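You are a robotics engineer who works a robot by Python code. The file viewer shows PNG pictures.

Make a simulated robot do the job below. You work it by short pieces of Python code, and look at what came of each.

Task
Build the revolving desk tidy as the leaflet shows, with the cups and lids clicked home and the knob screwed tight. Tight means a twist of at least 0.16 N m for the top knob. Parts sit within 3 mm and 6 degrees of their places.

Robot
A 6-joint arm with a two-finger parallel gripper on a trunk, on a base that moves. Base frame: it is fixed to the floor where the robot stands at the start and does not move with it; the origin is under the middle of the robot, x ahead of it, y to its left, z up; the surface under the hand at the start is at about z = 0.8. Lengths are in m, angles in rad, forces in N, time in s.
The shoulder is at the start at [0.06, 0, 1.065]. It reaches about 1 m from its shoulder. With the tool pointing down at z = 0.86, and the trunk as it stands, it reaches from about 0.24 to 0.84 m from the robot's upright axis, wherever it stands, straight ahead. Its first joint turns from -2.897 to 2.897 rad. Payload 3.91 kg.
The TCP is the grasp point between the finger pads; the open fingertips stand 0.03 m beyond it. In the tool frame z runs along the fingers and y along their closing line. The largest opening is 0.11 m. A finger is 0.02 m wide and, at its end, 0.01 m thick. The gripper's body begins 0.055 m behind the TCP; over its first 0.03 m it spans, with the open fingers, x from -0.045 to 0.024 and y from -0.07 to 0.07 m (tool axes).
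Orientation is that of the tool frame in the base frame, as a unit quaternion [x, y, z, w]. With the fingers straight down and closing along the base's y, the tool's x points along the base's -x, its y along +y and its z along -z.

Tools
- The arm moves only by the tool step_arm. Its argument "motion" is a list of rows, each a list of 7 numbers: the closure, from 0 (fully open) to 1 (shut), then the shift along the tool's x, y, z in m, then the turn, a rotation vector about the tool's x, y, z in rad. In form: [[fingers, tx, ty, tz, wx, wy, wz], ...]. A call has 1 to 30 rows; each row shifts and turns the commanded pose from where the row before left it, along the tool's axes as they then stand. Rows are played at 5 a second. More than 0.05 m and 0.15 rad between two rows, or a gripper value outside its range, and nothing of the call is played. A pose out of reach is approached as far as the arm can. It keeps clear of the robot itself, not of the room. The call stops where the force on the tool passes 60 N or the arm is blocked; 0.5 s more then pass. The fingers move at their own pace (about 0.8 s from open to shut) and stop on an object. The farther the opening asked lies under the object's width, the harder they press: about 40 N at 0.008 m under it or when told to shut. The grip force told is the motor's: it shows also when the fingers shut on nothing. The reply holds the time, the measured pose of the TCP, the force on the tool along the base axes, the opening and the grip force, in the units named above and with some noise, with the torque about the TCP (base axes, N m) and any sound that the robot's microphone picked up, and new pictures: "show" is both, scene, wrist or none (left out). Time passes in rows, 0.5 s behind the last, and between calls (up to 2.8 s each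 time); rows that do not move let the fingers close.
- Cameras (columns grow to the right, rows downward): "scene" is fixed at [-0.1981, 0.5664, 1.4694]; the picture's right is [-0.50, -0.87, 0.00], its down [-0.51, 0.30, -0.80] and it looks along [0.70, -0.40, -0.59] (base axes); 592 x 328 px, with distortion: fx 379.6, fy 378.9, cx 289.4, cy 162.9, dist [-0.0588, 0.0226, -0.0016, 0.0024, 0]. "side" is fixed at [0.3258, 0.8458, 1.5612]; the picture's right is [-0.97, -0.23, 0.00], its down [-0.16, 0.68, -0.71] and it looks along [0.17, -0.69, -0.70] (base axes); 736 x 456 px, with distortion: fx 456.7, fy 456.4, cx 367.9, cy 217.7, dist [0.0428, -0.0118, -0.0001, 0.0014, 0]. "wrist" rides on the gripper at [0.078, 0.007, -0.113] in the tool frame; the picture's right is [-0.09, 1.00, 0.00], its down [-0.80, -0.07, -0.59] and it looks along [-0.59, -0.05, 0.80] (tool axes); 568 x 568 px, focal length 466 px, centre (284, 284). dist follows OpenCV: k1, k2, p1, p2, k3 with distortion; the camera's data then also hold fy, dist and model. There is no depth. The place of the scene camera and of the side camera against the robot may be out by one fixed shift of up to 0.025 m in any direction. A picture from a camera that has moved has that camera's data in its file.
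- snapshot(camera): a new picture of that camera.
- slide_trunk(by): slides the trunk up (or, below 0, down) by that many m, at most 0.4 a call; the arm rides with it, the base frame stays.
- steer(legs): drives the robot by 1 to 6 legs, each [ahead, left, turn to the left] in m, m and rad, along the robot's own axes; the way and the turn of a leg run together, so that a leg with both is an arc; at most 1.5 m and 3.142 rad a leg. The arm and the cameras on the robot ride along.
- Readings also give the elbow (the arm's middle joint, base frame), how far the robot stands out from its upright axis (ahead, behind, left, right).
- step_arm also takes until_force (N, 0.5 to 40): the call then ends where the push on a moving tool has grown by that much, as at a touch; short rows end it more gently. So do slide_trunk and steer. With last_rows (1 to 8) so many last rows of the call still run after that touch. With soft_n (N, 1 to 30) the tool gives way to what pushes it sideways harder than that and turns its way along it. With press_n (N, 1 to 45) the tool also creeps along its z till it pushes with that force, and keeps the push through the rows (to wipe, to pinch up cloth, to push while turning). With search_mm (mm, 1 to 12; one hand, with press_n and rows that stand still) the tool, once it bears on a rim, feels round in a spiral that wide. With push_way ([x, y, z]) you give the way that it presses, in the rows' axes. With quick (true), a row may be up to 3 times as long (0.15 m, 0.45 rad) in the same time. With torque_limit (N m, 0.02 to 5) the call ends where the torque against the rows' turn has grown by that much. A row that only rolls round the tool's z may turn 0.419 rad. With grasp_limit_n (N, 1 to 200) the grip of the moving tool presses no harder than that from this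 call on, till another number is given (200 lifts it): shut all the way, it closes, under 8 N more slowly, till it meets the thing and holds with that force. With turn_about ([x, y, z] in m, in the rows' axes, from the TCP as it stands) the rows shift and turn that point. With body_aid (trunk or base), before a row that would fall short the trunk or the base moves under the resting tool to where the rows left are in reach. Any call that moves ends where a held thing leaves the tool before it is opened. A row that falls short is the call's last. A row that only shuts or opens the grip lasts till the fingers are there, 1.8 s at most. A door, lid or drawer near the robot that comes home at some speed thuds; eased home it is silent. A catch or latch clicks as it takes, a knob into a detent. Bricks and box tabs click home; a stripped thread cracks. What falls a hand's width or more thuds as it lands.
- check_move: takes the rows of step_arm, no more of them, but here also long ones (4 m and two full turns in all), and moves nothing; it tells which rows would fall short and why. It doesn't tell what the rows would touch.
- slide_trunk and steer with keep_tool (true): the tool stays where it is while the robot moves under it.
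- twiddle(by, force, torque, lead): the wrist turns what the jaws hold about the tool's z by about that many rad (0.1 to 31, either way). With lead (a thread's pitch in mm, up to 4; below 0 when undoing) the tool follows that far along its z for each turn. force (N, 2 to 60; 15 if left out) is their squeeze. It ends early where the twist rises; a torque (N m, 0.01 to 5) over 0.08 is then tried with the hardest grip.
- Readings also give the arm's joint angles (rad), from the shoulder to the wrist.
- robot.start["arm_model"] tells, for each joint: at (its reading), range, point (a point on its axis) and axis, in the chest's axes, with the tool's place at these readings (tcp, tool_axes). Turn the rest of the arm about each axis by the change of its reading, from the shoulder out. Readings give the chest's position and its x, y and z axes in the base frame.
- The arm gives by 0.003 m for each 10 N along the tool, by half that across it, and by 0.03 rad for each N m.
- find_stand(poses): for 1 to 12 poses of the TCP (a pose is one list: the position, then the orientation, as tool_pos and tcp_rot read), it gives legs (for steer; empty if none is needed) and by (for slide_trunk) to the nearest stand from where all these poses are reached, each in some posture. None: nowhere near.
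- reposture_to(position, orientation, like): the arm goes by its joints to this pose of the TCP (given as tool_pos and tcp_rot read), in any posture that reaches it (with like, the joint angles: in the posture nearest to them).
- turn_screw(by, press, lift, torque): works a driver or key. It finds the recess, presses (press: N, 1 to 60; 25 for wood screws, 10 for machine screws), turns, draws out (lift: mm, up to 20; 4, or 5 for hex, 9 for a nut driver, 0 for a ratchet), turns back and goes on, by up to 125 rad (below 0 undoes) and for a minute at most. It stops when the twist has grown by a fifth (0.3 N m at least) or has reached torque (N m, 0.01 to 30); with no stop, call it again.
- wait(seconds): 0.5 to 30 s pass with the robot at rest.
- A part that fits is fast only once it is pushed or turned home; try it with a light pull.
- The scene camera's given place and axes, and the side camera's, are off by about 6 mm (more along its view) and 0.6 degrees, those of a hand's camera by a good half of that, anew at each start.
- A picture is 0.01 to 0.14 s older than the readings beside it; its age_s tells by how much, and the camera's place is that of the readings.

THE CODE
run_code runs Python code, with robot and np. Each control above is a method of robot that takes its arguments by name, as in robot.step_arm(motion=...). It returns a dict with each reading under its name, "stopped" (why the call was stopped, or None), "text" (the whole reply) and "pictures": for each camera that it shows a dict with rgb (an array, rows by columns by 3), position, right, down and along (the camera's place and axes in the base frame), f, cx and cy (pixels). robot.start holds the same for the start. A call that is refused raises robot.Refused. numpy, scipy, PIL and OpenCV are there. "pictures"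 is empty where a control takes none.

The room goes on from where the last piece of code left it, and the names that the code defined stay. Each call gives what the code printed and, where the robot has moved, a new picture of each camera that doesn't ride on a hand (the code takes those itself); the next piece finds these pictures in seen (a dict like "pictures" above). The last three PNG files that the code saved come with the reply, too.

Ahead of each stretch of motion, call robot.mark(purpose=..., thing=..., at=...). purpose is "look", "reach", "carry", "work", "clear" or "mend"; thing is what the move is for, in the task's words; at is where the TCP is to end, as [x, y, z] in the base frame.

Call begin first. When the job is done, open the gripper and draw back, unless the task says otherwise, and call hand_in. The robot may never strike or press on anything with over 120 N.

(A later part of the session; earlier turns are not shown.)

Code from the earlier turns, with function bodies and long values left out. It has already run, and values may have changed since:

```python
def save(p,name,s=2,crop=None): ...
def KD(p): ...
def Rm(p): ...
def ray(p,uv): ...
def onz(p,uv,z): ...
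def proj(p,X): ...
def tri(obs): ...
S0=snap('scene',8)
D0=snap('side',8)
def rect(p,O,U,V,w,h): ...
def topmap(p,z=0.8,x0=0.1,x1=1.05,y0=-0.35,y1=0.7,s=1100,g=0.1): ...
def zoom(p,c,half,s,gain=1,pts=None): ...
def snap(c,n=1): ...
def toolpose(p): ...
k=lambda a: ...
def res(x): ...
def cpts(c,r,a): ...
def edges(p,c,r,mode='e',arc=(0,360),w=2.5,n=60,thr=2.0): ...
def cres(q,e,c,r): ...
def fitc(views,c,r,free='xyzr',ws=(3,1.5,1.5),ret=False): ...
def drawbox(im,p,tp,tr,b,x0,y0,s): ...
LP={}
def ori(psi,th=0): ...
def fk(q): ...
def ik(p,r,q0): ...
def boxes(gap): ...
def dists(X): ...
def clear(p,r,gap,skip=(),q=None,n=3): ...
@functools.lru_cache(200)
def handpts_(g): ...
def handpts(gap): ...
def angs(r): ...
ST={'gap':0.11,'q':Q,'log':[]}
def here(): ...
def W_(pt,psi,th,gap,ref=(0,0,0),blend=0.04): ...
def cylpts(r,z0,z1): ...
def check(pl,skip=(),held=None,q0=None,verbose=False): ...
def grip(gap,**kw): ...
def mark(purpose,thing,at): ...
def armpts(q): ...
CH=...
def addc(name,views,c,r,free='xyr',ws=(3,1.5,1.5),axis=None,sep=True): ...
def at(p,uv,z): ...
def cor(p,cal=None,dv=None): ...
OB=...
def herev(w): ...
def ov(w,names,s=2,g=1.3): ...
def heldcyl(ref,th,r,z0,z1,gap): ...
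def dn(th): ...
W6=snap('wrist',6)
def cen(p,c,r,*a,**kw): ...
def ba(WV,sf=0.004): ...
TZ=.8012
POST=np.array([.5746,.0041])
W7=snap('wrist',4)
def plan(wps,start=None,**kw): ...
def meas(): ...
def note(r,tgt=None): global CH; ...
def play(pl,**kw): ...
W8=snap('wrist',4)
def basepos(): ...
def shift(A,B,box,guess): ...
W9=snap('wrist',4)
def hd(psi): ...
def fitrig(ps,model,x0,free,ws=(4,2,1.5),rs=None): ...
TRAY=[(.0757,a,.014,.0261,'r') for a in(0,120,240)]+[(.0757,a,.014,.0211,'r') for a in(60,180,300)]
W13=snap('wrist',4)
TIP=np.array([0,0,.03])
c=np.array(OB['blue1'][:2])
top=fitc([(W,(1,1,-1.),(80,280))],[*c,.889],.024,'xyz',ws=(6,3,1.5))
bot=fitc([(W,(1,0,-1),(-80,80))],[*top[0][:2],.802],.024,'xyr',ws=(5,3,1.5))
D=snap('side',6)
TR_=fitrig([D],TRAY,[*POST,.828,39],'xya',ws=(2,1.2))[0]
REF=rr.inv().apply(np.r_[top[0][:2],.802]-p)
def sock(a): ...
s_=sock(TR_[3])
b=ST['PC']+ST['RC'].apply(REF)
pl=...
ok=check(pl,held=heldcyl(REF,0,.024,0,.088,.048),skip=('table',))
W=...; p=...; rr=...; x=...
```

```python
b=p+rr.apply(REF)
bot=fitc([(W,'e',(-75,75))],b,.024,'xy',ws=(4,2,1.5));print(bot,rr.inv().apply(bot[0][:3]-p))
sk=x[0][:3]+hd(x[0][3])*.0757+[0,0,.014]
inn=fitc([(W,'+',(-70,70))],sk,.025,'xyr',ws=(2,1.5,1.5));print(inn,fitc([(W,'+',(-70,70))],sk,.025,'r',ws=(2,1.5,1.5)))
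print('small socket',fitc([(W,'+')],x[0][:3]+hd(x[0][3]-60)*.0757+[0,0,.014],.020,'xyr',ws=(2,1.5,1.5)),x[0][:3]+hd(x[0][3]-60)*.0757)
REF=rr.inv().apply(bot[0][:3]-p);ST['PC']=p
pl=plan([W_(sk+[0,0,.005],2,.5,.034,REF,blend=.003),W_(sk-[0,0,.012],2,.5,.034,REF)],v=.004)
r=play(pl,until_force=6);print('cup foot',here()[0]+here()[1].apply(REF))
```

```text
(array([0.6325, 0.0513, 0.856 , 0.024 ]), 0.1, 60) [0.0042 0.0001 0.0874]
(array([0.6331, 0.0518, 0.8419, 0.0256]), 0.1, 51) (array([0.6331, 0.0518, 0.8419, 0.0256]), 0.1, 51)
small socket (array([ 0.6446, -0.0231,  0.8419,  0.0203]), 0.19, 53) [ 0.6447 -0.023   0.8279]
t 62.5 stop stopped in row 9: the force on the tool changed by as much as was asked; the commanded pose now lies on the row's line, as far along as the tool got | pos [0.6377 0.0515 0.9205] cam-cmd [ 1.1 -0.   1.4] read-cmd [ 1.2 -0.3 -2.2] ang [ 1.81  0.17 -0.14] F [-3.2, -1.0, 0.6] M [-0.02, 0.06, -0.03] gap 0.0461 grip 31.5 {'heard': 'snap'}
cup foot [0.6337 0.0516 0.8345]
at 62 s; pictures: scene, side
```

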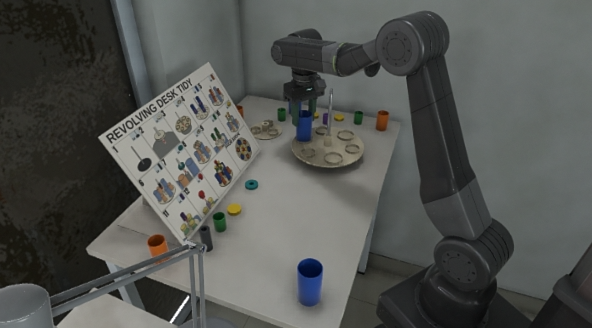

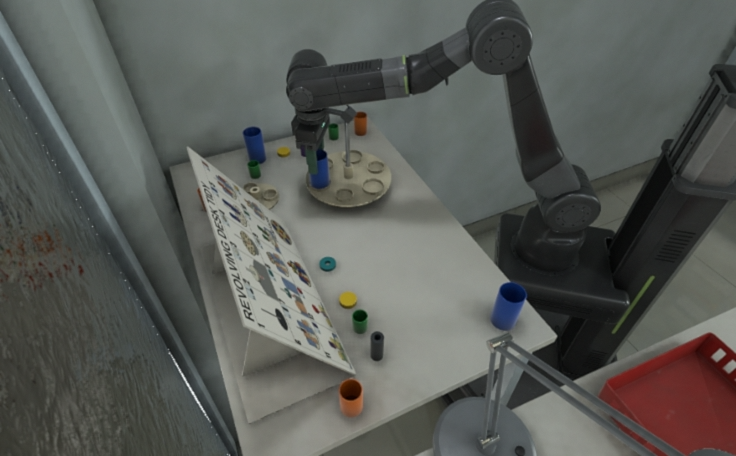

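```python
def rel(w=None):
    w=w or snap('wrist',3);p,rr=toolpose(w);x=fitrig([w],TRAY,[*POST,.8279,TR_[3]],'xyza',ws=(6,3,1.5));return w,x[0],(p+rr.apply(REF))-x[0][:3]
def dz(ds,**kw):
    P=[];rows=[];p=ST['PC'];r=ST['RC']
    for d in ds:
        d=np.array([0,0,d]) if np.ndim(d)==0 else np.array(d,float);p=p+d;P.append((p,r,ST['gap']));rows.append([float(1-ST['gap']/.11),*map(float,r.inv().apply(d)),0,0,0])
    return play({'rows':rows,'poses':P,'p0':ST['PC']},**kw)
Wa,*o=rel();print(o)
dz([[-.0005,0,-.002],-.0025,0]);Wb,*o=rel();print(o)
dz([.003,.003,.0015,0]);Wc,*o=rel();print(o)
print(shift(Wa,Wb,(220,70,340,110),(0,0)),shift(Wa,Wc,(220,70,340,110),(0,0)))
save(np.hstack([zoom(w,(277,130),70,3.5,1.3) for w in(Wa,Wb,Wc)]),'b.png',1)
```

```text
[array([ 0.5742,  0.005 ,  0.8267, 37.8086,  0.    ]), array([0.0595, 0.0466, 0.0078])]
t 63.1 stop None | pos [0.6377 0.0511 0.9201] cam-cmd [ 1.6 -1.   5.4] read-cmd [ 1.6 -0.2  2. ] ang [ 1.77  0.49 -0.32] F [-0.9, -0.7, 9.7] M [-0.14, 0.37, -0.06] gap 0.0461 grip 31.2 {}
[array([ 0.5745,  0.0037,  0.8267, 37.8395,  0.    ]), array([0.0598, 0.0466, 0.0073])]
t 64.0 stop None | pos [0.6378 0.0515 0.9214] cam-cmd [ 2.   0.2 -1.5] read-cmd [ 1.4 -0.6 -3.5] ang [1.87 0.87 0.02] F [-1.0, -1.1, -3.8] M [0.01, -0.08, 0.05] gap 0.0461 grip 31.2 {}
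[array([ 0.5754,  0.0053,  0.8267, 37.8818,  0.    ]), array([0.0599, 0.0468, 0.0078])]
[-0.0954 -0.3694  1.021 ] [-0.4073 -0.6965  1.0169]
at 64 s; pictures: scene, side, b.png
```

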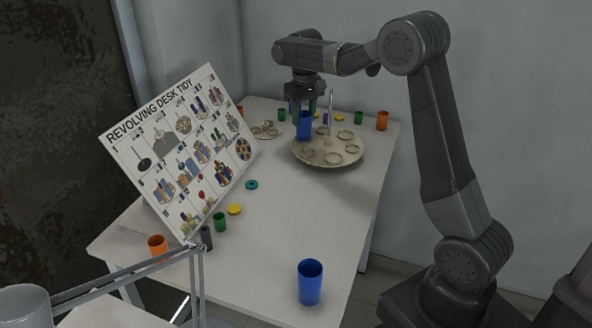

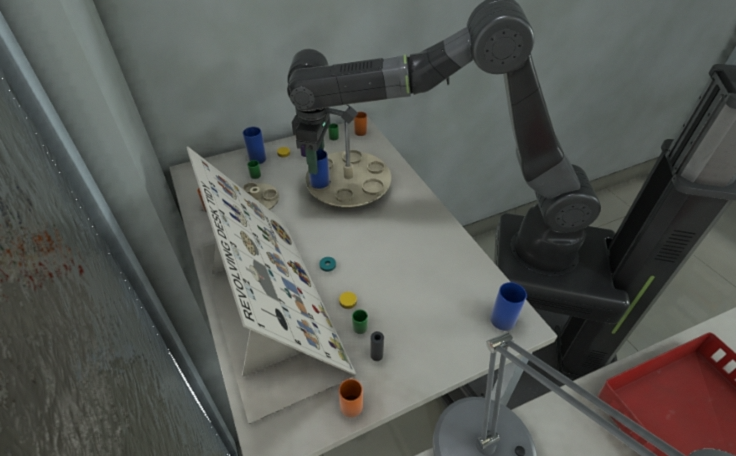

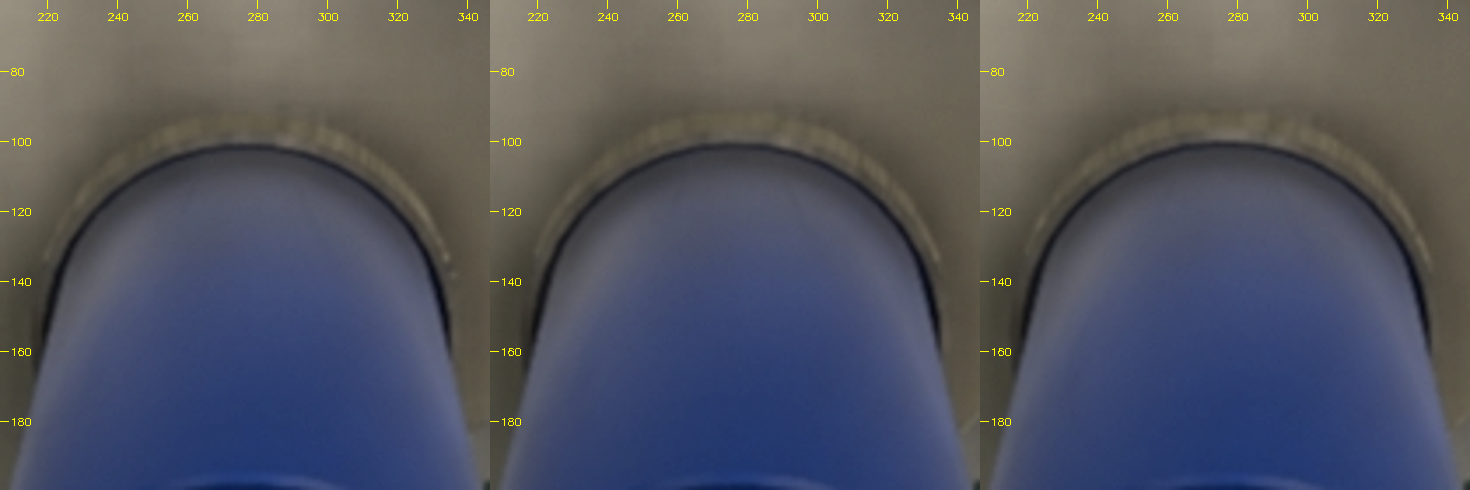

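```python
TR_[3]=37.85;TR_[2]=.8275
def sock(a):return np.r_[POST,.8335]+hd(a)*.0757
OB['blue1']=[*sock(TR_[3])[:2],.024,.833,.921]
CUP={'blue':(.024,.0865,(1,1,-1.)),'or':(.019,.057,(-1,.5,1.)),'green':(.015,.039,(1,-.3,1.))}
def safe(ok,m=.002):
    if not(ok[0]>m and ok[1]<.001 and ok[2]<.33):raise Exception('plan not clear %s'%(ok,))
def letgo(thing,gap,back=-.002):
    mark('clear',thing,ST['PC']);ST['gap']=gap;return dz([back,0])
def cur(ref=(0,0,0)):return ST['PC']+ST['RC'].apply(np.array(ref,float))
def sync(f=.5):ST['PC']=ST['PC']*(1-f)+meas()*f
def takecup(name,kind,lim=35):
    global REF,HELD
    r_,h_,col=CUP[kind];c=np.array(OB[name][:2]);r=grip(2*r_-.014,grasp_limit_n=lim)
    assert abs(r['finger_gap']-(2*r_-.002))<.003,'gap'
    W=snap('wrist',4);p,rr=here();ST['Wpick']=W
    top=fitc([(W,col,(100,260))],[*c,.802+h_],r_,'xy',ws=(9,5,2));top=fitc([(W,col,(80,280))],top[0][:3],r_,'xyz',ws=(3,1.5))
    bot=fitc([(W,col,(-80,80))],[*top[0][:2],.802],r_,'xyr',ws=(5,3,1.5));print('top',top,'foot',bot)
    bot=fitc([(W,col,(-80,80))],bot[0][:3],r_,'xy',ws=(2,1.5))
    REF=rr.inv().apply(bot[0][:3]-p);print('REF',REF);th=angs(ST['RC'])[1]
    HELD=heldcyl(REF,th,r_,0,h_,2*r_);del OB[name];sync()
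def aim(kind,da,model=None,T=None,Rs=.0757,zr=.014):
    global REF
    model=model or TRAY;T=TR_ if T is None else T
    r_,h_,col=CUP[kind];W=snap('wrist',4);p,rr=here();ST['W']=W
    x=fitrig([W],model,T[:4],'xyza',ws=(6,3,1.5));pts=fitrig.pts;sk=x[0][:3]+hd(x[0][3]+da)*Rs+[0,0,zr]
    bot=fitc([(W,'e',(-75,75))],p+rr.apply(REF),r_,'xy',ws=(3,2,1.5));new=rr.inv().apply(bot[0][:3]-p)
    print('tray',x,'\nsocket',sk,'foot',bot,'dREF mm',np.round((new-REF)*1e3,1),'off mm',np.round((sk-bot[0][:3])*1e3,1))
    if np.linalg.norm(new-REF)<.0015:REF=new
    save(zoom(W,(284,284),284,2,1.3,proj(cor(W),np.vstack([pts,cpts(p+rr.apply(REF),r_,np.linspace(0,6.28,40))])))[:760],'b.png',1)
    ST['PC']=p;return sk
def insert(sk,psi,th,depth=.013,F=7):
    pl=plan([W_(sk+[0,0,.005],psi,th,ST['gap'],REF,blend=.003),W_(sk-[0,0,depth],psi,th,ST['gap'],REF)],v=.004)
    r=play(pl,until_force=F);print('foot',meas()+ST['RC'].apply(REF));return r
def pull(thing,d=.003):
    mark('work',thing,ST['PC']+[0,0,d]);return dz([d,0,0])
letgo('blue cup',.064);sync(1)
c=np.array(OB['blue2'][:2]);t0=cur(TIP)
pl=plan([W_(t0+[0,0,.06],2,0,.064,TIP,blend=.025),W_([.56,.13,.95],8,0,.064,TIP,blend=.05),W_([*c,.925],30,0,.066,TIP,blend=.03),W_([*c,.857],30,0,.066,TIP)])
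safe(check(pl,skip=('table',)));mark('reach','blue cup',pl['poses'][-1][0]);play(pl)
takecup('blue2','blue')
s_=sock(TR_[3]+120)
pl=plan([W_(cur(REF)+[0,0,.06],30,0,.034,REF,blend=.05),W_(s_+[-.03,.03,.04],8,0,.034,REF,blend=.035),W_(s_+[0,0,.022],5,0,.034,REF)])
safe(check(pl,held=HELD,skip=('table',)));mark('carry','blue cup',W_(s_,5,0,0,REF));play(pl)
sk=aim('blue',120)
```

```text
t 65.7 stop None | pos [0.638  0.0526 0.9214] cam-cmd [ 2.2  0.5 -0.3] read-cmd [ 1.6  1.4 -0.6] ang [ 1.98  0.71 -0.07] F [0.1, 0.0, 0.9] M [0.0, 0.0, 0.01] gap 0.0638 grip 0.0 {}
rows 19 ikerr 0.0000 maxdq 0.11 min|q6| 1.11 qend [-1.41  0.2   0.    1.84  0.    1.11  0.89]
   [(0.0061, 'blue1', 'fL', 0), (0.009, 'blue2', 'fL2', 18), (0.0278, 'post', 'rail', 2), (0.058, 'hub', 'fL', 0), (0.0638, 'tray', 'fL', 0), (0.0836, 'white', 'fL', 0)]
t 70.5 stop None | pos [0.1784 0.3194 0.8857] cam-cmd [-0.1  0.7 -1. ] read-cmd [-1.   0.7 -2.3] ang [29.78  0.4  -0.04] F [-1.2, 0.9, 0.0] M [0.02, -0.04, 0.01] gap 0.0638 grip 0.1 {}
t 71.9 stop None | pos [0.1777 0.3191 0.8859] cam-cmd [-1.4 -0.3 -0.7] read-cmd [-1.1  0.9 -2.3] ang [29.74  0.42 -0.13] F [-1.0, 0.8, 1.3] M [0.01, -0.02, 0.01] gap 0.0469 grip 31.5 {'mean force': [0.08, -0.02, 0.43]}
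top (array([0.1785, 0.319 , 0.889 , 0.024 ]), 0.13, 60) foot (array([0.1786, 0.3192, 0.802 , 0.0246]), 0.19, 54)
REF [0.     0.0002 0.0843]
rows 15 ikerr 0.0000 maxdq 0.12 min|q6| 1.15 qend [-0.22  0.36  0.    1.46 -0.    1.31  0.13]
   [(0.0145, 'tray', 'held', 14), (0.0182, 'post', 'box', 14), (0.0378, 'white', 'held', 14), (0.0397, 'hub', 'held', 14), (0.0445, 'base', 'held', 14), (0.0467, 'post', 'held', 14)]
t 76.0 stop None | pos [0.5049 0.0316 0.9403] cam-cmd [-0.  -0.9  0.2] read-cmd [ 0.7 -0.5 -0.1] ang [4.85 0.25 0.03] F [-0.4, -0.2, -1.3] M [-0.02, 0.06, 0.03] gap 0.0469 grip 31.1 {}
tray (array([ 0.5739,  0.0037,  0.8262, 37.948 ,  0.    ]), 0.19, 160) 
socket [0.5038 0.0322 0.8402] foot (array([0.5047, 0.0318, 0.8557, 0.024 ]), 0.1, 60) dREF mm [ 0.1 -0.  -0. ] off mm [ -1.    0.4 -15.5]
at 76 s; pictures: scene, side, b.png
```

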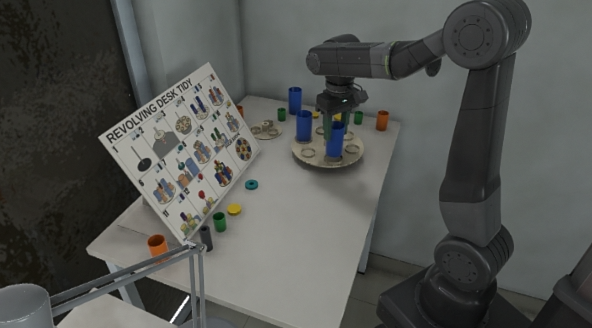

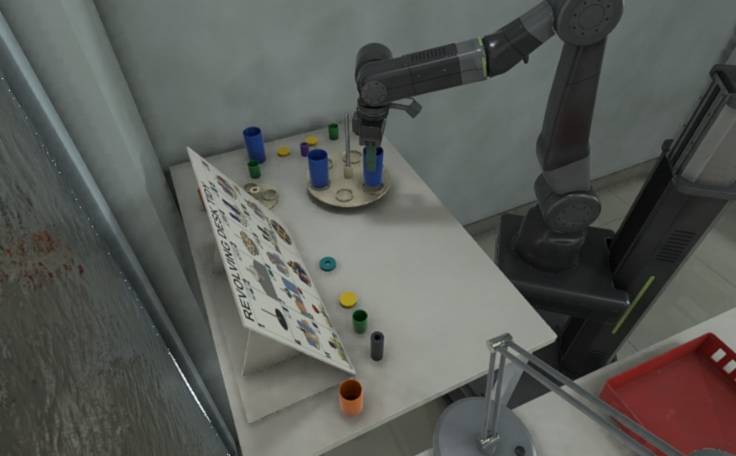

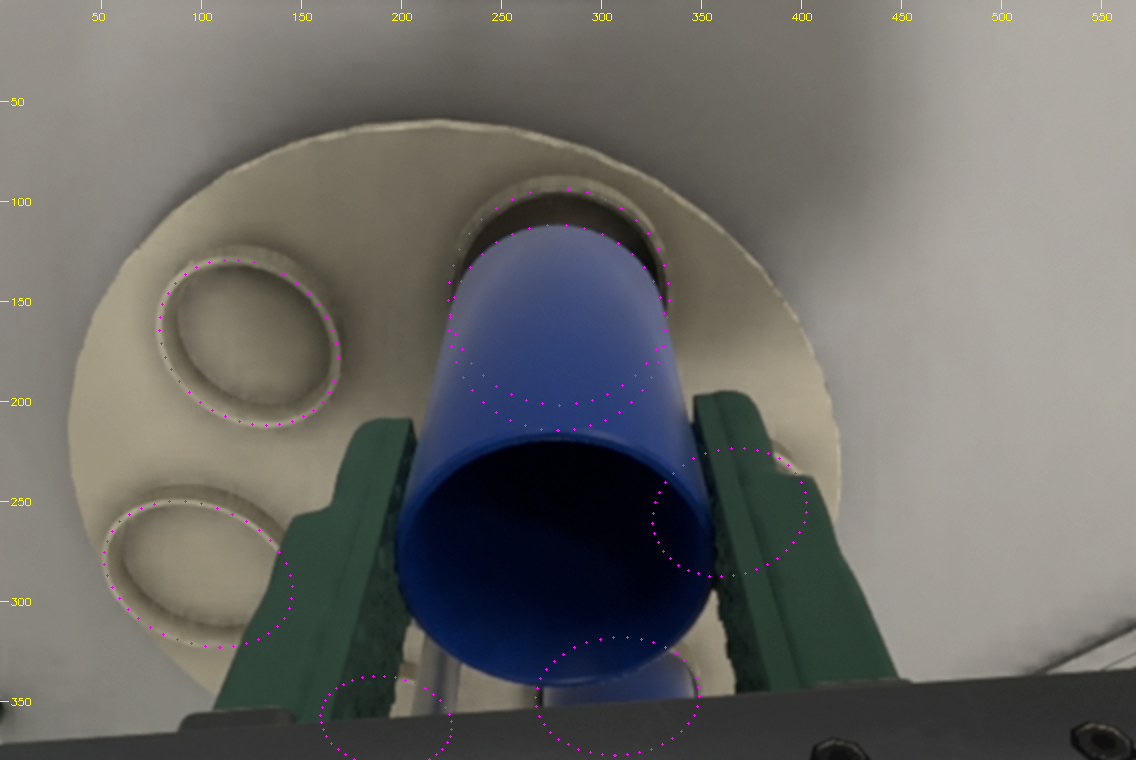

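```python
r=insert(sk,5,0)
if 'snap' in str(r.get('heard')):pull('blue cup')
W,*o=rel();print(o)
OB['blue2']=[*sock(o[0][3]+120)[:2],.024,.833,.921];TR_[3]=o[0][3]
OB['or2']=[.876,.1625,.019,TZ,.859];OB['knob']=[.8225,.2169,.016,TZ,.832]
D=snap('side',5);S=snap('scene',5);print('lid3',tri([(cor(S0),(200+834/6-.5,70+280/6-.5)),(cor(D0),(170+708/5-.5,100+201/5-.5))]))
CHs=CH.copy()
for dzt in(0.12,.2):
  CH=CHs+[0,0,dzt]
  for n,zt,g_,pss,ths in[('blue3',.857,.064,(0,10),(10,15,20)),('or2',.83,.052,(0,10,20,30),(20,25,30)),('knob',.812,.046,(20,30,40,50),(15,25,30))]:
    for psi in pss:
      for th in ths:
        r_=ori(psi,th);p=np.r_[OB[n][:2],zt]-r_.apply([0,0,.022]);q,e=ik(p+[0,0,.008],r_,[0,1,0,.6,0,1,0])
        if e<.002:print(dzt,n,psi,th,q.round(2),round(e,4),clear(p+[0,0,.008],r_,g_,(n,'table'),q))
CH=CHs
```

```text
0.    0.54  0.04  1.16 -0.17] 0.0 [(0.0193, 'green2', 'fR'), (0.0542, 'post', 'arm'), (0.0615, 'lid2', 'fL')]
0.12 blue3 10 20 [-0.01  1.14  0.    0.65  0.06  1.01 -0.19] 0.0 [(0.019, 'green2', 'fR'), (0.0582, 'post', 'arm'), (0.0617, 'lid2', 'fL')]
0.12 or2 0 20 [-0.3   1.31  0.    0.4  -0.12  1.1   0.34] 0.0 [(-0.0219, 'leaflet', 'arm'), (0.025, 'leaflet', 'cam'), (0.0314, 'knob', 'fR')]
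0.12 or2 0 25 [-0.31  1.26  0.    0.54 -0.16  0.93  0.38] 0.0 [(-0.0178, 'leaflet', 'arm'), (0.0205, 'leaflet', 'cam'), (0.0304, 'knob', 'fR2')]
0.12 or2 0 30 [-0.32  1.22  0.    0.66 -0.23  0.77  0.44] 0.0 [(-0.0106, 'leaflet', 'arm'), (0.0161, 'leaflet', 'cam'), (0.0284, 'knob', 'fR2')]
0.12 or2 10 20 [-0.29  1.3   0.    0.4  -0.04  1.09  0.13] 0.0 [(-0.0092, 'leaflet', 'arm'), (0.0274, 'knob', 'fR'), (0.0402, 'stray', 'fL')]
0.12 or2 10 25 [-0.29  1.25  0.    0.54 -0.06  0.92  0.14] 0.0 [(-0.0054, 'leaflet', 'arm'), (0.0269, 'knob', 'fR'), (0.0405, 'stray', 'fL')]
0.12 or2 10 30 [-0.29  1.21  0.    0.66 -0.09  0.75  0.16] 0.0 [(0.0003, 'leaflet', 'arm'), (0.0258, 'knob', 'fR2'), (0.0387, 'leaflet', 'body')]
0.12 or2 20 20 [-0.27  1.3   0.    0.39  0.03  1.1  -0.09] 0.0 [(0.0039, 'leaflet', 'arm'), (0.0245, 'knob', 'fR'), (0.0451, 'stray', 'fL')]
0.12 or2 20 25 [-0.27  1.25  0.    0.52  0.04  0.94 -0.1 ] 0.0 [(0.0087, 'leaflet', 'arm'), (0.0244, 'knob', 'fR'), (0.0453, 'stray', 'fL')]
0.12 or2 20 30 [-0.26  1.21  0.    0.63  0.06  0.78 -0.12] 0.0 [(0.0144, 'leaflet', 'arm'), (0.0241, 'knob', 'fR'), (0.0442, 'leaflet', 'body')]
0.12 or2 30 20 [-0.25  1.31  0.    0.35  0.1   1.14 -0.3 ] 0.0 [(0.0171, 'leaflet', 'arm'), (0.0235, 'knob', 'fR'), (0.0495, 'stray', 'fL')]
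0.12 or2 30 25 [-0.24  1.26  0.    0.48  0.14  0.98 -0.33] 0.0 [(0.0234, 'knob', 'fR'), (0.0239, 'leaflet', 'arm'), (0.0496, 'stray', 'fL')]
0.12 or2 30 30 [-0.24  1.22  0.    0.58  0.19  0.84 -0.38] 0.0 [(0.0233, 'knob', 'fR'), (0.0311, 'leaflet', 'arm'), (0.0492, 'stray', 'fL')]
0.12 knob 20 15 [-0.36  1.25  0.    0.55 -0.    1.08  0.01] 0.0 [(-0.0246, 'leaflet', 'arm'), (-0.0016, 'leaflet', 'wrist'), (0.0228, 'or2', 'fL')]
0.12 knob 20 25 [-0.36  1.16  0.    0.77 -0.01  0.77  0.02] 0.0 [(-0.0039, 'leaflet', 'wrist'), (-0.001, 'leaflet', 'arm'), (0.0224, 'or2', 'fL')]
0.12 knob 20 30 [-0.36  1.14  0.    0.86 -0.01  0.62  0.02] 0.0 [(-0.004, 'leaflet', 'wrist'), (0.0088, 'leaflet', 'arm'), (0.0223, 'or2', 'fL')]
0.12 knob 30 15 [-0.35  1.25  0.    0.53  0.05  1.1  -0.19] 0.0 [(-0.0222, 'leaflet', 'arm'), (0.0056, 'leaflet', 'wrist'), (0.0207, 'or2', 'fL2')]
0.12 knob 30 25 [-0.34  1.17  0.    0.74  0.11  0.81 -0.24] 0.0 [(-0.0039, 'leaflet', 'body'), (0.0027, 'leaflet', 'arm'), (0.0224, 'or2', 'fL2')]
0.12 knob 30 30 [-0.33  1.14  0.    0.82  0.15  0.67 -0.29] 0.0 [(-0.0038, 'leaflet', 'body'), (0.013, 'leaflet', 'arm'), (0.0224, 'or2', 'fL')]
0.12 knob 40 15 [-0.33  1.26  0.    0.5   0.1   1.14 -0.4 ] 0.0 [(-0.0211, 'leaflet', 'arm'), (-0.0002, 'leaflet', 'body'), (0.0201, 'or2', 'fL2')]
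0.12 knob 40 25 [-0.31  1.18  0.    0.69  0.21  0.87 -0.49] 0.0 [(-0.004, 'leaflet', 'body'), (0.0044, 'leaflet', 'arm'), (0.0205, 'or2', 'fL2')]
0.12 knob 40 30 [-0.3   1.15  0.    0.77  0.28  0.75 -0.56] 0.0 [(-0.0039, 'leaflet', 'body'), (0.0151, 'leaflet', 'arm'), (0.0209, 'or2', 'fL2')]
0.12 knob 50 15 [-0.32  1.27  0.    0.46  0.15  1.19 -0.59] 0.0 [(-0.0214, 'leaflet', 'arm'), (0.003, 'leaflet', 'body'), (0.02, 'or2', 'fL2')]
0.12 knob 50 25 [-0.29  1.2   0.    0.63  0.29  0.96 -0.71] 0.0 [(0.0031, 'leaflet', 'body'), (0.0054, 'leaflet', 'arm'), (0.02, 'or2', 'fL2')]
0.12 knob 50 30 [-0.27  1.18  0.    0.7   0.38  0.86 -0.79] 0.0 [(0.0027, 'leaflet', 'body'), (0.0176, 'leaflet', 'arm'), (0.02, 'or2', 'fL2')]
0.2 blue3 0 10 [-0.03  1.32  0.    0.47 -0.01  1.17  0.03] 0.0 [(0.0206, 'green2', 'fR'), (0.0573, 'lid2', 'fL'), (0.0726, 'post', 'arm')]
0.2 blue3 0 15 [-0.03  1.27  0.    0.6  -0.01  1.01  0.04] 0.0 [(0.0205, 'green2', 'fR'), (0.0573, 'lid2', 'fL'), (0.0764, 'stray', 'fR')]
0.2 blue3 0 20 [-0.03  1.23  0.    0.71 -0.02  0.85  0.04] 0.0 [(0.0205, 'green2', 'fR'), (0.0574, 'lid2', 'fL'), (0.0764, 'stray', 'fR')]
0.2 blue3 10 10 [-0.02  1.33  0.    0.46  0.03  1.18 -0.16] 0.0 [(0.0197, 'green2', 'fR'), (0.0614, 'lid2', 'fL'), (0.0729, 'post', 'arm')]
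0.2 blue3 10 15 [-0.02  1.28  0.    0.58  0.05  1.03 -0.18] 0.0 [(0.0193, 'green2', 'fR'), (0.0615, 'lid2', 'fL'), (0.0752, 'stray', 'fR')]
0.2 blue3 10 20 [-0.01  1.23  0.    0.69  0.07  0.88 -0.2 ] 0.0 [(0.019, 'green2', 'fR'), (0.0617, 'lid2', 'fL'), (0.0751, 'stray', 'fR')]
0.2 or2 0 20 [-0.3   1.41  0.    0.42 -0.12  0.98  0.35] 0.0 [(-0.0215, 'leaflet', 'arm'), (0.025, 'leaflet', 'cam'), (0.0314, 'knob', 'fR')]
0.2 or2 0 25 [-0.31  1.36  0.    0.56 -0.18  0.81  0.41] 0.0 [(-0.0169, 'leaflet', 'arm'), (0.0205, 'leaflet', 'cam'), (0.0304, 'knob', 'fR2')]
0.2 or2 0 30 [-0.32  1.33  0.    0.68 -0.26  0.65  0.48] 0.0 [(-0.0091, 'leaflet', 'arm'), (0.0161, 'leaflet', 'cam'), (0.0284, 'knob', 'fR2')]
0.2 or2 10 20 [-0.29  1.4   0.    0.43 -0.05  0.97  0.13] 0.0 [(-0.0091, 'leaflet', 'arm'), (0.0274, 'knob', 'fR'), (0.0402, 'stray', 'fL')]
0.2 or2 10 25 [-0.29  1.35  0.    0.56 -0.07  0.8   0.15] 0.0 [(-0.0051, 'leaflet', 'arm'), (0.0269, 'knob', 'fR'), (0.0405, 'stray', 'fL')]
0.2 or2 10 30 [-0.29  1.32  0.    0.67 -0.1   0.64  0.18] 0.0 [(0.0008, 'leaflet', 'arm'), (0.0258, 'knob', 'fR2'), (0.0387, 'leaflet', 'body')]
0.2 or2 20 20 [-0.27  1.4   0.    0.41  0.03  0.98 -0.09] 0.0 [(0.0039, 'leaflet', 'arm'), (0.0245, 'knob', 'fR'), (0.0451, 'stray', 'fL')]
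0.2 or2 20 25 [-0.27  1.35  0.    0.54  0.05  0.82 -0.11] 0.0 [(0.0086, 'leaflet', 'arm'), (0.0244, 'knob', 'fR'), (0.0453, 'stray', 'fL')]
0.2 or2 20 30 [-0.26  1.32  0.    0.64  0.07  0.67 -0.13] 0.0 [(0.0143, 'leaflet', 'arm'), (0.0241, 'knob', 'fR'), (0.0442, 'leaflet', 'body')]
0.2 or2 30 20 [-0.25  1.41  0.    0.38  0.11  1.02 -0.31] 0.0 [(0.0171, 'leaflet', 'arm'), (0.0235, 'knob', 'fR'), (0.0495, 'stray', 'fL')]
0.2 or2 30 25 [-0.24  1.36  0.    0.49  0.15  0.87 -0.35] 0.0 [(0.0234, 'knob', 'fR'), (0.0238, 'leaflet', 'arm'), (0.0496, 'stray', 'fL')]
0.2 or2 30 30 [-0.24  1.33  0.    0.59  0.21  0.73 -0.41] 0.0 [(0.0233, 'knob', 'fR'), (0.0311, 'leaflet', 'arm'), (0.0492, 'stray', 'fL')]
0.2 knob 20 15 [-0.36  1.35  0.    0.56 -0.    0.97  0.01] 0.0 [(-0.0246, 'leaflet', 'arm'), (-0.0016, 'leaflet', 'wrist'), (0.0228, 'or2', 'fL')]
0.2 knob 20 25 [-0.36  1.28  0.    0.77 -0.01  0.66  0.02] 0.0 [(-0.0039, 'leaflet', 'wrist'), (-0.0009, 'leaflet', 'arm'), (0.0224, 'or2', 'fL')]
0.2 knob 20 30 [-0.36  1.26  0.    0.86 -0.01  0.51  0.02] 0.0 [(-0.004, 'leaflet', 'wrist'), (0.0089, 'leaflet', 'arm'), (0.0223, 'or2', 'fL')]
0.2 knob 30 15 [-0.35  1.35  0.    0.54  0.05  0.99 -0.2 ] 0.0 [(-0.0225, 'leaflet', 'arm'), (0.0056, 'leaflet', 'wrist'), (0.0207, 'or2', 'fL2')]
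0.2 knob 30 25 [-0.34  1.28  0.    0.74  0.12  0.7  -0.26] 0.0 [(-0.0039, 'leaflet', 'body'), (0.0021, 'leaflet', 'arm'), (0.0224, 'or2', 'fL2')]
0.2 knob 30 30 [-0.33  1.26  0.    0.81  0.18  0.56 -0.32] 0.0 [(-0.0038, 'leaflet', 'body'), (0.0121, 'leaflet', 'arm'), (0.0224, 'or2', 'fL')]
0.2 knob 40 15 [-0.33  1.36  0.    0.51  0.11  1.02 -0.41] 0.0 [(-0.0217, 'leaflet', 'arm'), (-0.0002, 'leaflet', 'body'), (0.0201, 'or2', 'fL2')]
0.2 knob 40 25 [-0.31  1.29  0.    0.69  0.23  0.76 -0.52] 0.0 [(-0.004, 'leaflet', 'body'), (0.0032, 'leaflet', 'arm'), (0.0205, 'or2', 'fL2')]
0.2 knob 40 30 [-0.3   1.27  0.    0.76  0.32  0.65 -0.61] 0.0 [(-0.0039, 'leaflet', 'body'), (0.0137, 'leaflet', 'arm'), (0.0209, 'or2', 'fL2')]
0.2 knob 50 15 [-0.32  1.38  0.    0.47  0.15  1.07 -0.61] 0.0 [(-0.0222, 'leaflet', 'arm'), (0.003, 'leaflet', 'body'), (0.02, 'or2', 'fL2')]
0.2 knob 50 25 [-0.29  1.31  0.    0.63  0.31  0.85 -0.75] 0.0 [(0.0031, 'leaflet', 'body'), (0.0044, 'leaflet', 'arm'), (0.02, 'or2', 'fL2')]
0.2 knob 50 30 [-0.27  1.29  0.    0.69  0.42  0.76 -0.85] 0.0 [(0.0027, 'leaflet', 'body'), (0.0167, 'leaflet', 'arm'), (0.02, 'or2', 'fL2')]
at 79 s; pictures: scene, side
```

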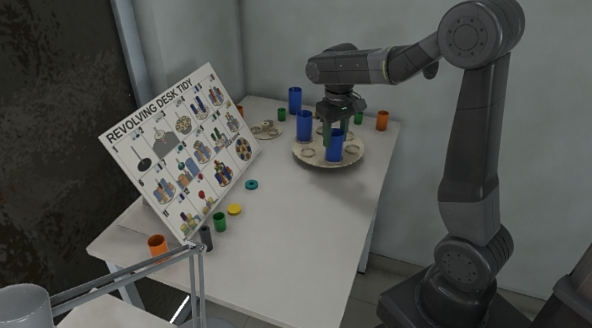

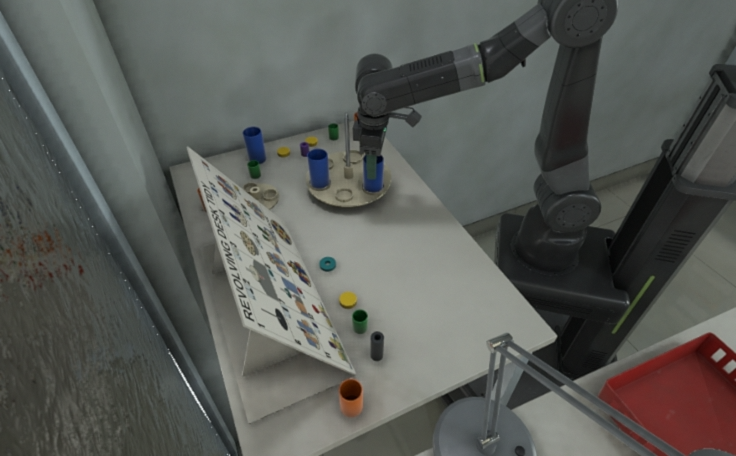

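```python
print({k_:r.get(k_) for k_ in('heard','stopped','ft_force')},ST['last']['mean force'] if 'mean force' in ST['last'] else ST['last']['ft_force'],o)
X,e=tri([(cor(S0),(200+834/6-.5,70+280/6-.5)),(cor(D0),(170+708/5-.5,100+201/5-.5))]);print(X,e);OB['lid3']=[*X[:2],.0175,TZ,.8095]
for nm,a,b in [('TL',(90+47/6-.5,50+522/6-.5),k((535,716))),('TR',(90+711/6-.5,50+71/6-.5),(170+85/5-.5,100+231/5-.5))]:
    X,e=tri([(cor(S0),a),(cor(D0),b)]);print(nm,X,LP[nm]);LP[nm]=X
BR,e=tri([(cor(W6),(406,41.5)),(cor(W7),(420,72.5)),(cor(W9),(457,286)),(cor(W13),(453,260))]);print(BR,e)
LU=LP['TR']-LP['TL'];LW=np.linalg.norm(LU);LU/=LW;LV=BR-LP['TR'];print(LV@LU);LV-=LU*(LV@LU);LH=np.linalg.norm(LV);LV/=LH;LN=np.cross(LU,LV);print(LP['TL']+LV*LH,LP['BL'])
```

```text
{'heard': 'snap', 'stopped': "stopped in row 10: the force on the tool changed by as much as was asked; the commanded pose now lies on the row's line, as far along as the tool got", 'ft_force': [-0.8, -0.3, 1.1]} [0.65, -0.4, -2.16] [array([ 0.5741,  0.0041,  0.8269, 37.1012,  0.    ]), array([-0.0703,  0.0296,  0.0081])]
[ 0.7277 -0.1513  0.8098] [array([ 0., -0.]), array([0., 0.])]
TL [0.5424 0.5939 1.0658] [0.5431 0.5911 1.065 ]
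TR [0.8049 0.2656 1.0651] [0.8013 0.2645 1.0647]
[0.6866 0.1712 0.8059] [array([-0.3,  1. ]), array([ 0.1, -0.8]), array([-0.6,  2.1]), array([ 0.9, -2.2])]
0.00022688701589772248
[0.4239 0.4996 0.8066] [0.4261 0.4959 0.8067]
at 79 s; pictures: none, as the robot has not moved
```

```python
letgo('blue cup',.064)
G=np.array([0,0,.02]);c=np.array(OB['blue3'][:2])
mark('reach','blue cup',W_([*c,.867],6,12,0,G))
r=robot.slide_trunk(by=.14);ST['PC']=ST['PC']+[0,0,.14];note(r);sync(1)
pl=plan([W_([.58,.015,1.07],5,3,.064,G,blend=.06),W_([c[0]-.06,c[1]+.01,1.0],6,10,.064,G,blend=.06),W_([*c,.93],6,12,.064,G,blend=.025),W_([*c,.867],6,12,.064,G)])
safe(check(pl,skip=('table',)));print(robot.check_move(motion=pl['rows'])['text']);play(pl)
W=snap('wrist',3);save(ov(W,['blue3','green2']),'b.png',1)
```

```text
t 79.8 stop None | pos [0.5049 0.0335 0.9181] cam-cmd [ 1.3  1.3 -1.4] read-cmd [ 0.8  2.1 -2. ] ang [4.83 0.13 0.09] F [0.2, 0.1, -0.4] M [-0.01, 0.0, -0.01] gap 0.0635 grip 0.0 {}
t 82.1 stop None | pos [0.5042 0.0332 1.0573] cam-cmd [ 0.4  1.7 -2. ] read-cmd [ 0.3  1.1 -2.9] ang [4.81 0.08 0.05] F [0.8, 1.1, 0.2] M [0.0, 0.0, 0.02] gap 0.0635 grip 0.1 {}
rows 14 ikerr 0.0000 maxdq 0.12 min|q6| 1.21 qend [-0.03  1.24  0.    0.49  0.02  1.21 -0.08]
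   [(0.008, 'blue3', 'fL', 11), (0.0198, 'green2', 'fR', 13), (0.0333, 'post', 'fL', 1), (0.0602, 'lid2', 'fL', 13), (0.0757, 'stray', 'fR', 13), (0.1032, 'blue1', 'fR', 5)]
every row is in reach
t 85.3 stop None | pos [ 0.8402 -0.0426  0.886 ] cam-cmd [-1.3  0.9  0.2] read-cmd [-2.4  0.5 -2.1] ang [ 6.01 12.23  0.1 ] F [0.0, 0.1, -0.5] M [-0.02, -0.03, 0.02] gap 0.0635 grip 0.1 {}
at 85 s; pictures: scene, side, b.png
```

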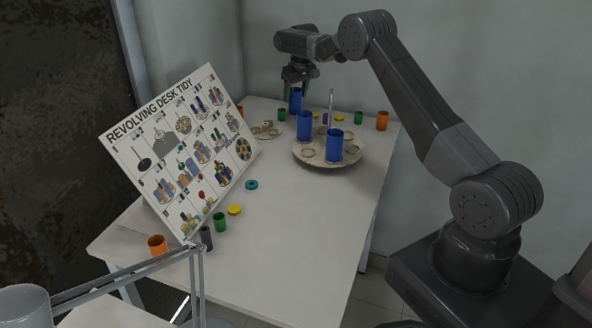

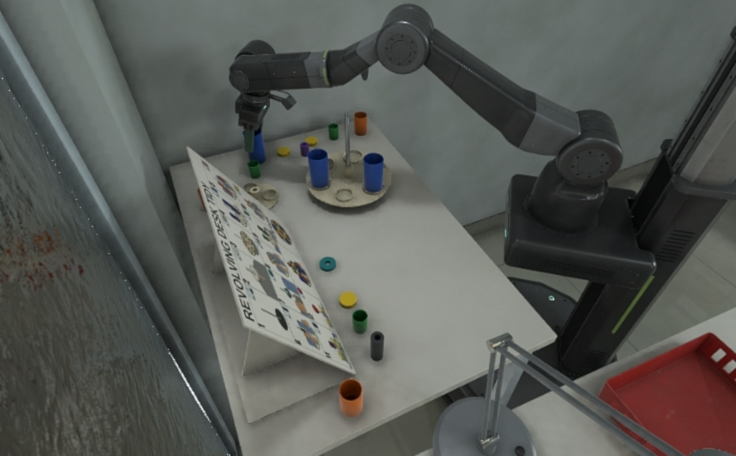

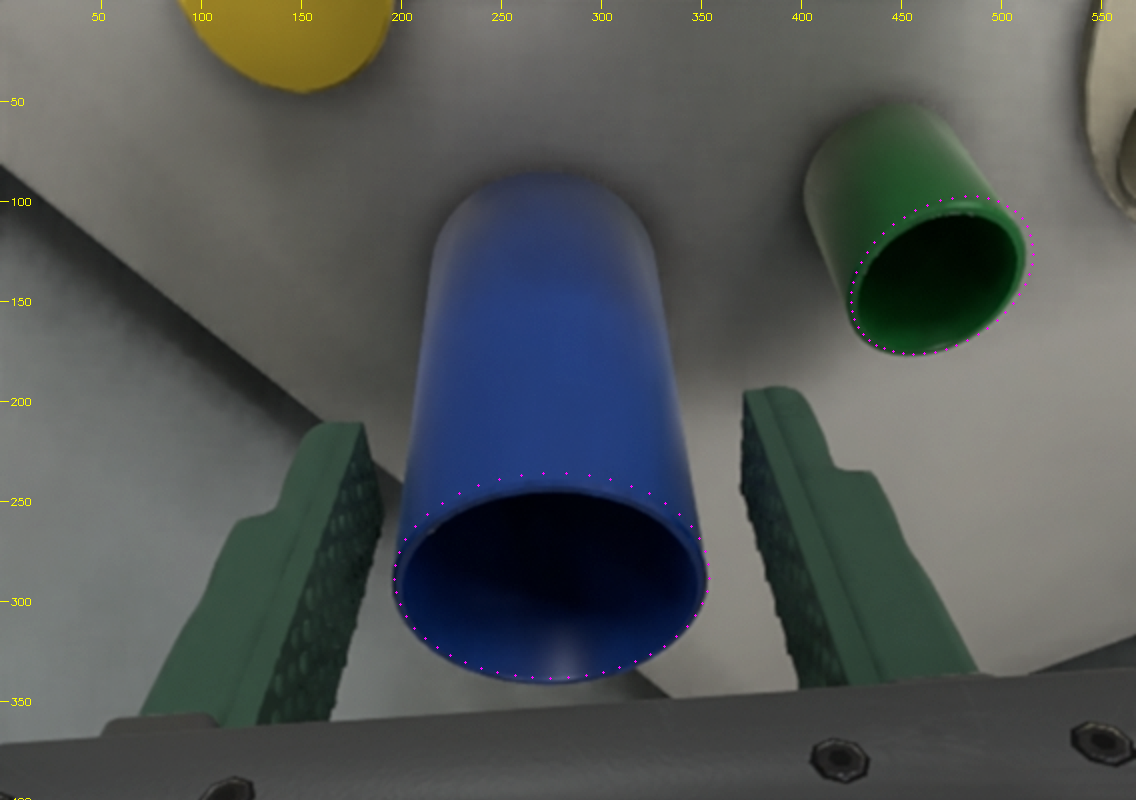

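```python
x=fitc([(W,(0,1,0))],[.823,.024,.841],.0127,'xyr',ws=(5,2,1.5));print('green2',x)
takecup('blue3','blue')
s_=sock(TR_[3]-120)
pl=plan([W_(cur(REF)+[0,0,.06],6,12,.034,REF,blend=.04),W_([.68,-.09,.868],12,12,.034,REF,blend=.05),W_(s_+[.01,-.008,.034],16,12,.034,REF,blend=.02),W_(s_+[0,0,.022],16,12,.034,REF)],v=.035)
safe(check(pl,held=HELD,skip=('table',)),.005);mark('carry','blue cup',W_(s_,16,12,0,REF));play(pl)
sk=aim('blue',-120)
```

```text
green2 (array([0.8231, 0.0237, 0.841 , 0.0132]), 0.13, 43)
t 86.8 stop None | pos [ 0.841  -0.0424  0.8854] cam-cmd [-0.1  1.3 -1. ] read-cmd [-2.1  0.5 -2.1] ang [ 5.91 12.26 -0.02] F [0.0, 1.3, -0.5] M [0.04, -0.01, 0.02] gap 0.046 grip 31.7 {'mean force': [-0.07, 0.12, -0.1]}
top (array([ 0.849 , -0.0413,  0.8872,  0.024 ]), 0.19, 58) foot (array([ 0.8477, -0.0414,  0.802 ,  0.0211]), 0.34, 26)
Traceback (most recent call last):
  File "code41", line 3, in <module>
    takecup('blue3','blue')
    ~~~~~~~^^^^^^^^^^^^^^^^
  File "code37", line 19, in takecup
    bot=fitc([(W,col,(-80,80))],bot[0][:3],r_,'xy',ws=(2,1.5))
  File "code7", line 32, in fitc
    s=least_squares(f,x[idx],loss='cauchy',f_scale=0.4,x_scale=1e-3,diff_step=None);x[idx]=s.x
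  File "code7", line 31, in f
    return np.concatenate([cres(q,e,z[:3],z[3]) for q,(p,e) in zip(Q,E)])
           ~~~~~~~~~~~~~~^^^^^^^^^^^^^^^^^^^^^^^^^^^^^^^^^^^^^^^^^^^^^^^^
ValueError: need at least one array to concatenate
at 87 s; pictures: scene, side
```

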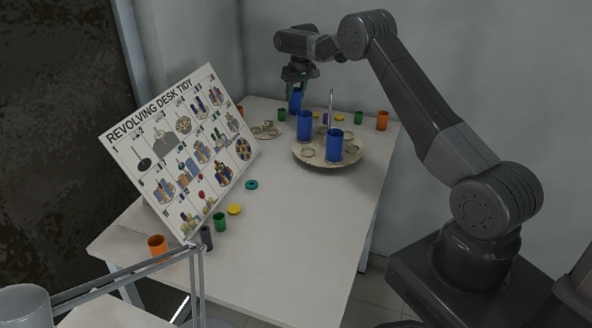

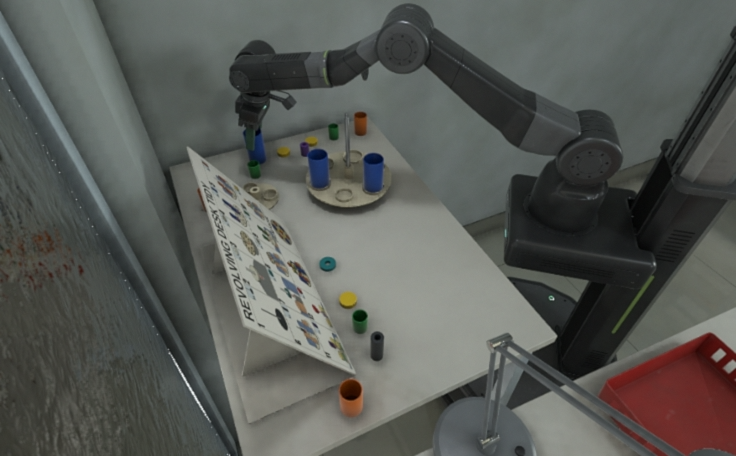

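```python
def meascup(name,kind):
    global REF,HELD
    r_,h_,col=CUP[kind];c=np.array(OB[name][:2]);W=snap('wrist',4);p,rr=here();ST['Wpick']=W
    top=fitc([(W,col,(100,260))],[*c,.802+h_],r_,'xy',ws=(9,5,2));top=fitc([(W,col,(80,280))],top[0][:3],r_,'xyz',ws=(3,1.5))
    REF=rr.inv().apply(top[0][:3]-[0,0,h_]-p);print('top',top,'REF',REF);th=angs(ST['RC'])[1];a=np.linspace(0,6.28,40)
    save(zoom(W,(278,210),150,3,1.3,proj(cor(W),np.vstack([cpts(top[0][:3],r_,a),cpts(top[0][:3]-[0,0,h_],r_,a)]))),'a.png',1)
    assert abs(top[0][2]-h_-.8015)<.0025 and abs(REF[1])<.001,'fit'
    HELD=heldcyl(REF,th,r_,0,h_,2*r_);del OB[name];sync()
def takecup(name,kind,lim=35):
    r_=CUP[kind][0];r=grip(2*r_-.014,grasp_limit_n=lim);assert abs(r['finger_gap']-(2*r_-.002))<.003,'gap';meascup(name,kind)
OB['green2'][:2]=[.823,.0237]
meascup('blue3','blue')
s_=sock(TR_[3]-120)
pl=plan([W_(cur(REF)+[0,0,.06],6,12,.034,REF,blend=.04),W_([.68,-.09,.868],12,12,.034,REF,blend=.05),W_(s_+[.01,-.008,.034],16,12,.034,REF,blend=.02),W_(s_+[0,0,.022],16,12,.034,REF)],v=.035)
safe(check(pl,held=HELD,skip=('table',)),.005);mark('carry','blue cup',W_(s_,16,12,0,REF));play(pl)
sk=aim('blue',-120)
```

```text
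top (array([ 0.849 , -0.0413,  0.8873,  0.024 ]), 0.19, 58) REF [ 0.0111 -0.0001  0.0843]
rows 12 ikerr 0.0000 maxdq 0.16 min|q6| 0.79 qend [ 0.04  0.61  0.    1.54  0.09  0.79 -0.37]
   [(0.011, 'post', 'rail', 11), (0.0145, 'tray', 'held', 11), (0.0307, 'purple', 'held', 4), (0.0314, 'green2', 'held', 1), (0.0322, 'green2', 'fR', 0), (0.0338, 'lid2', 'held', 0)]
t 89.7 stop None | pos [ 0.5778 -0.0739  0.9402] cam-cmd [ 0.1 -1.2  0.9] read-cmd [ 0.4 -0.8 -2. ] ang [16.1  12.32 -0.08] F [-0.4, -0.4, -0.3] M [-0.05, -0.03, 0.02] gap 0.046 grip 31.9 {}
tray (array([ 0.5741,  0.0038,  0.8272, 37.3548,  0.    ]), 0.16, 86) 
socket [ 0.5838 -0.0713  0.8412] foot (array([ 0.582 , -0.0728,  0.8565,  0.024 ]), 0.11, 60) dREF mm [ 2.5  0.2 -0.6] off mm [  1.7   1.5 -15.3]
at 90 s; pictures: scene, side, a.png, b.png
```

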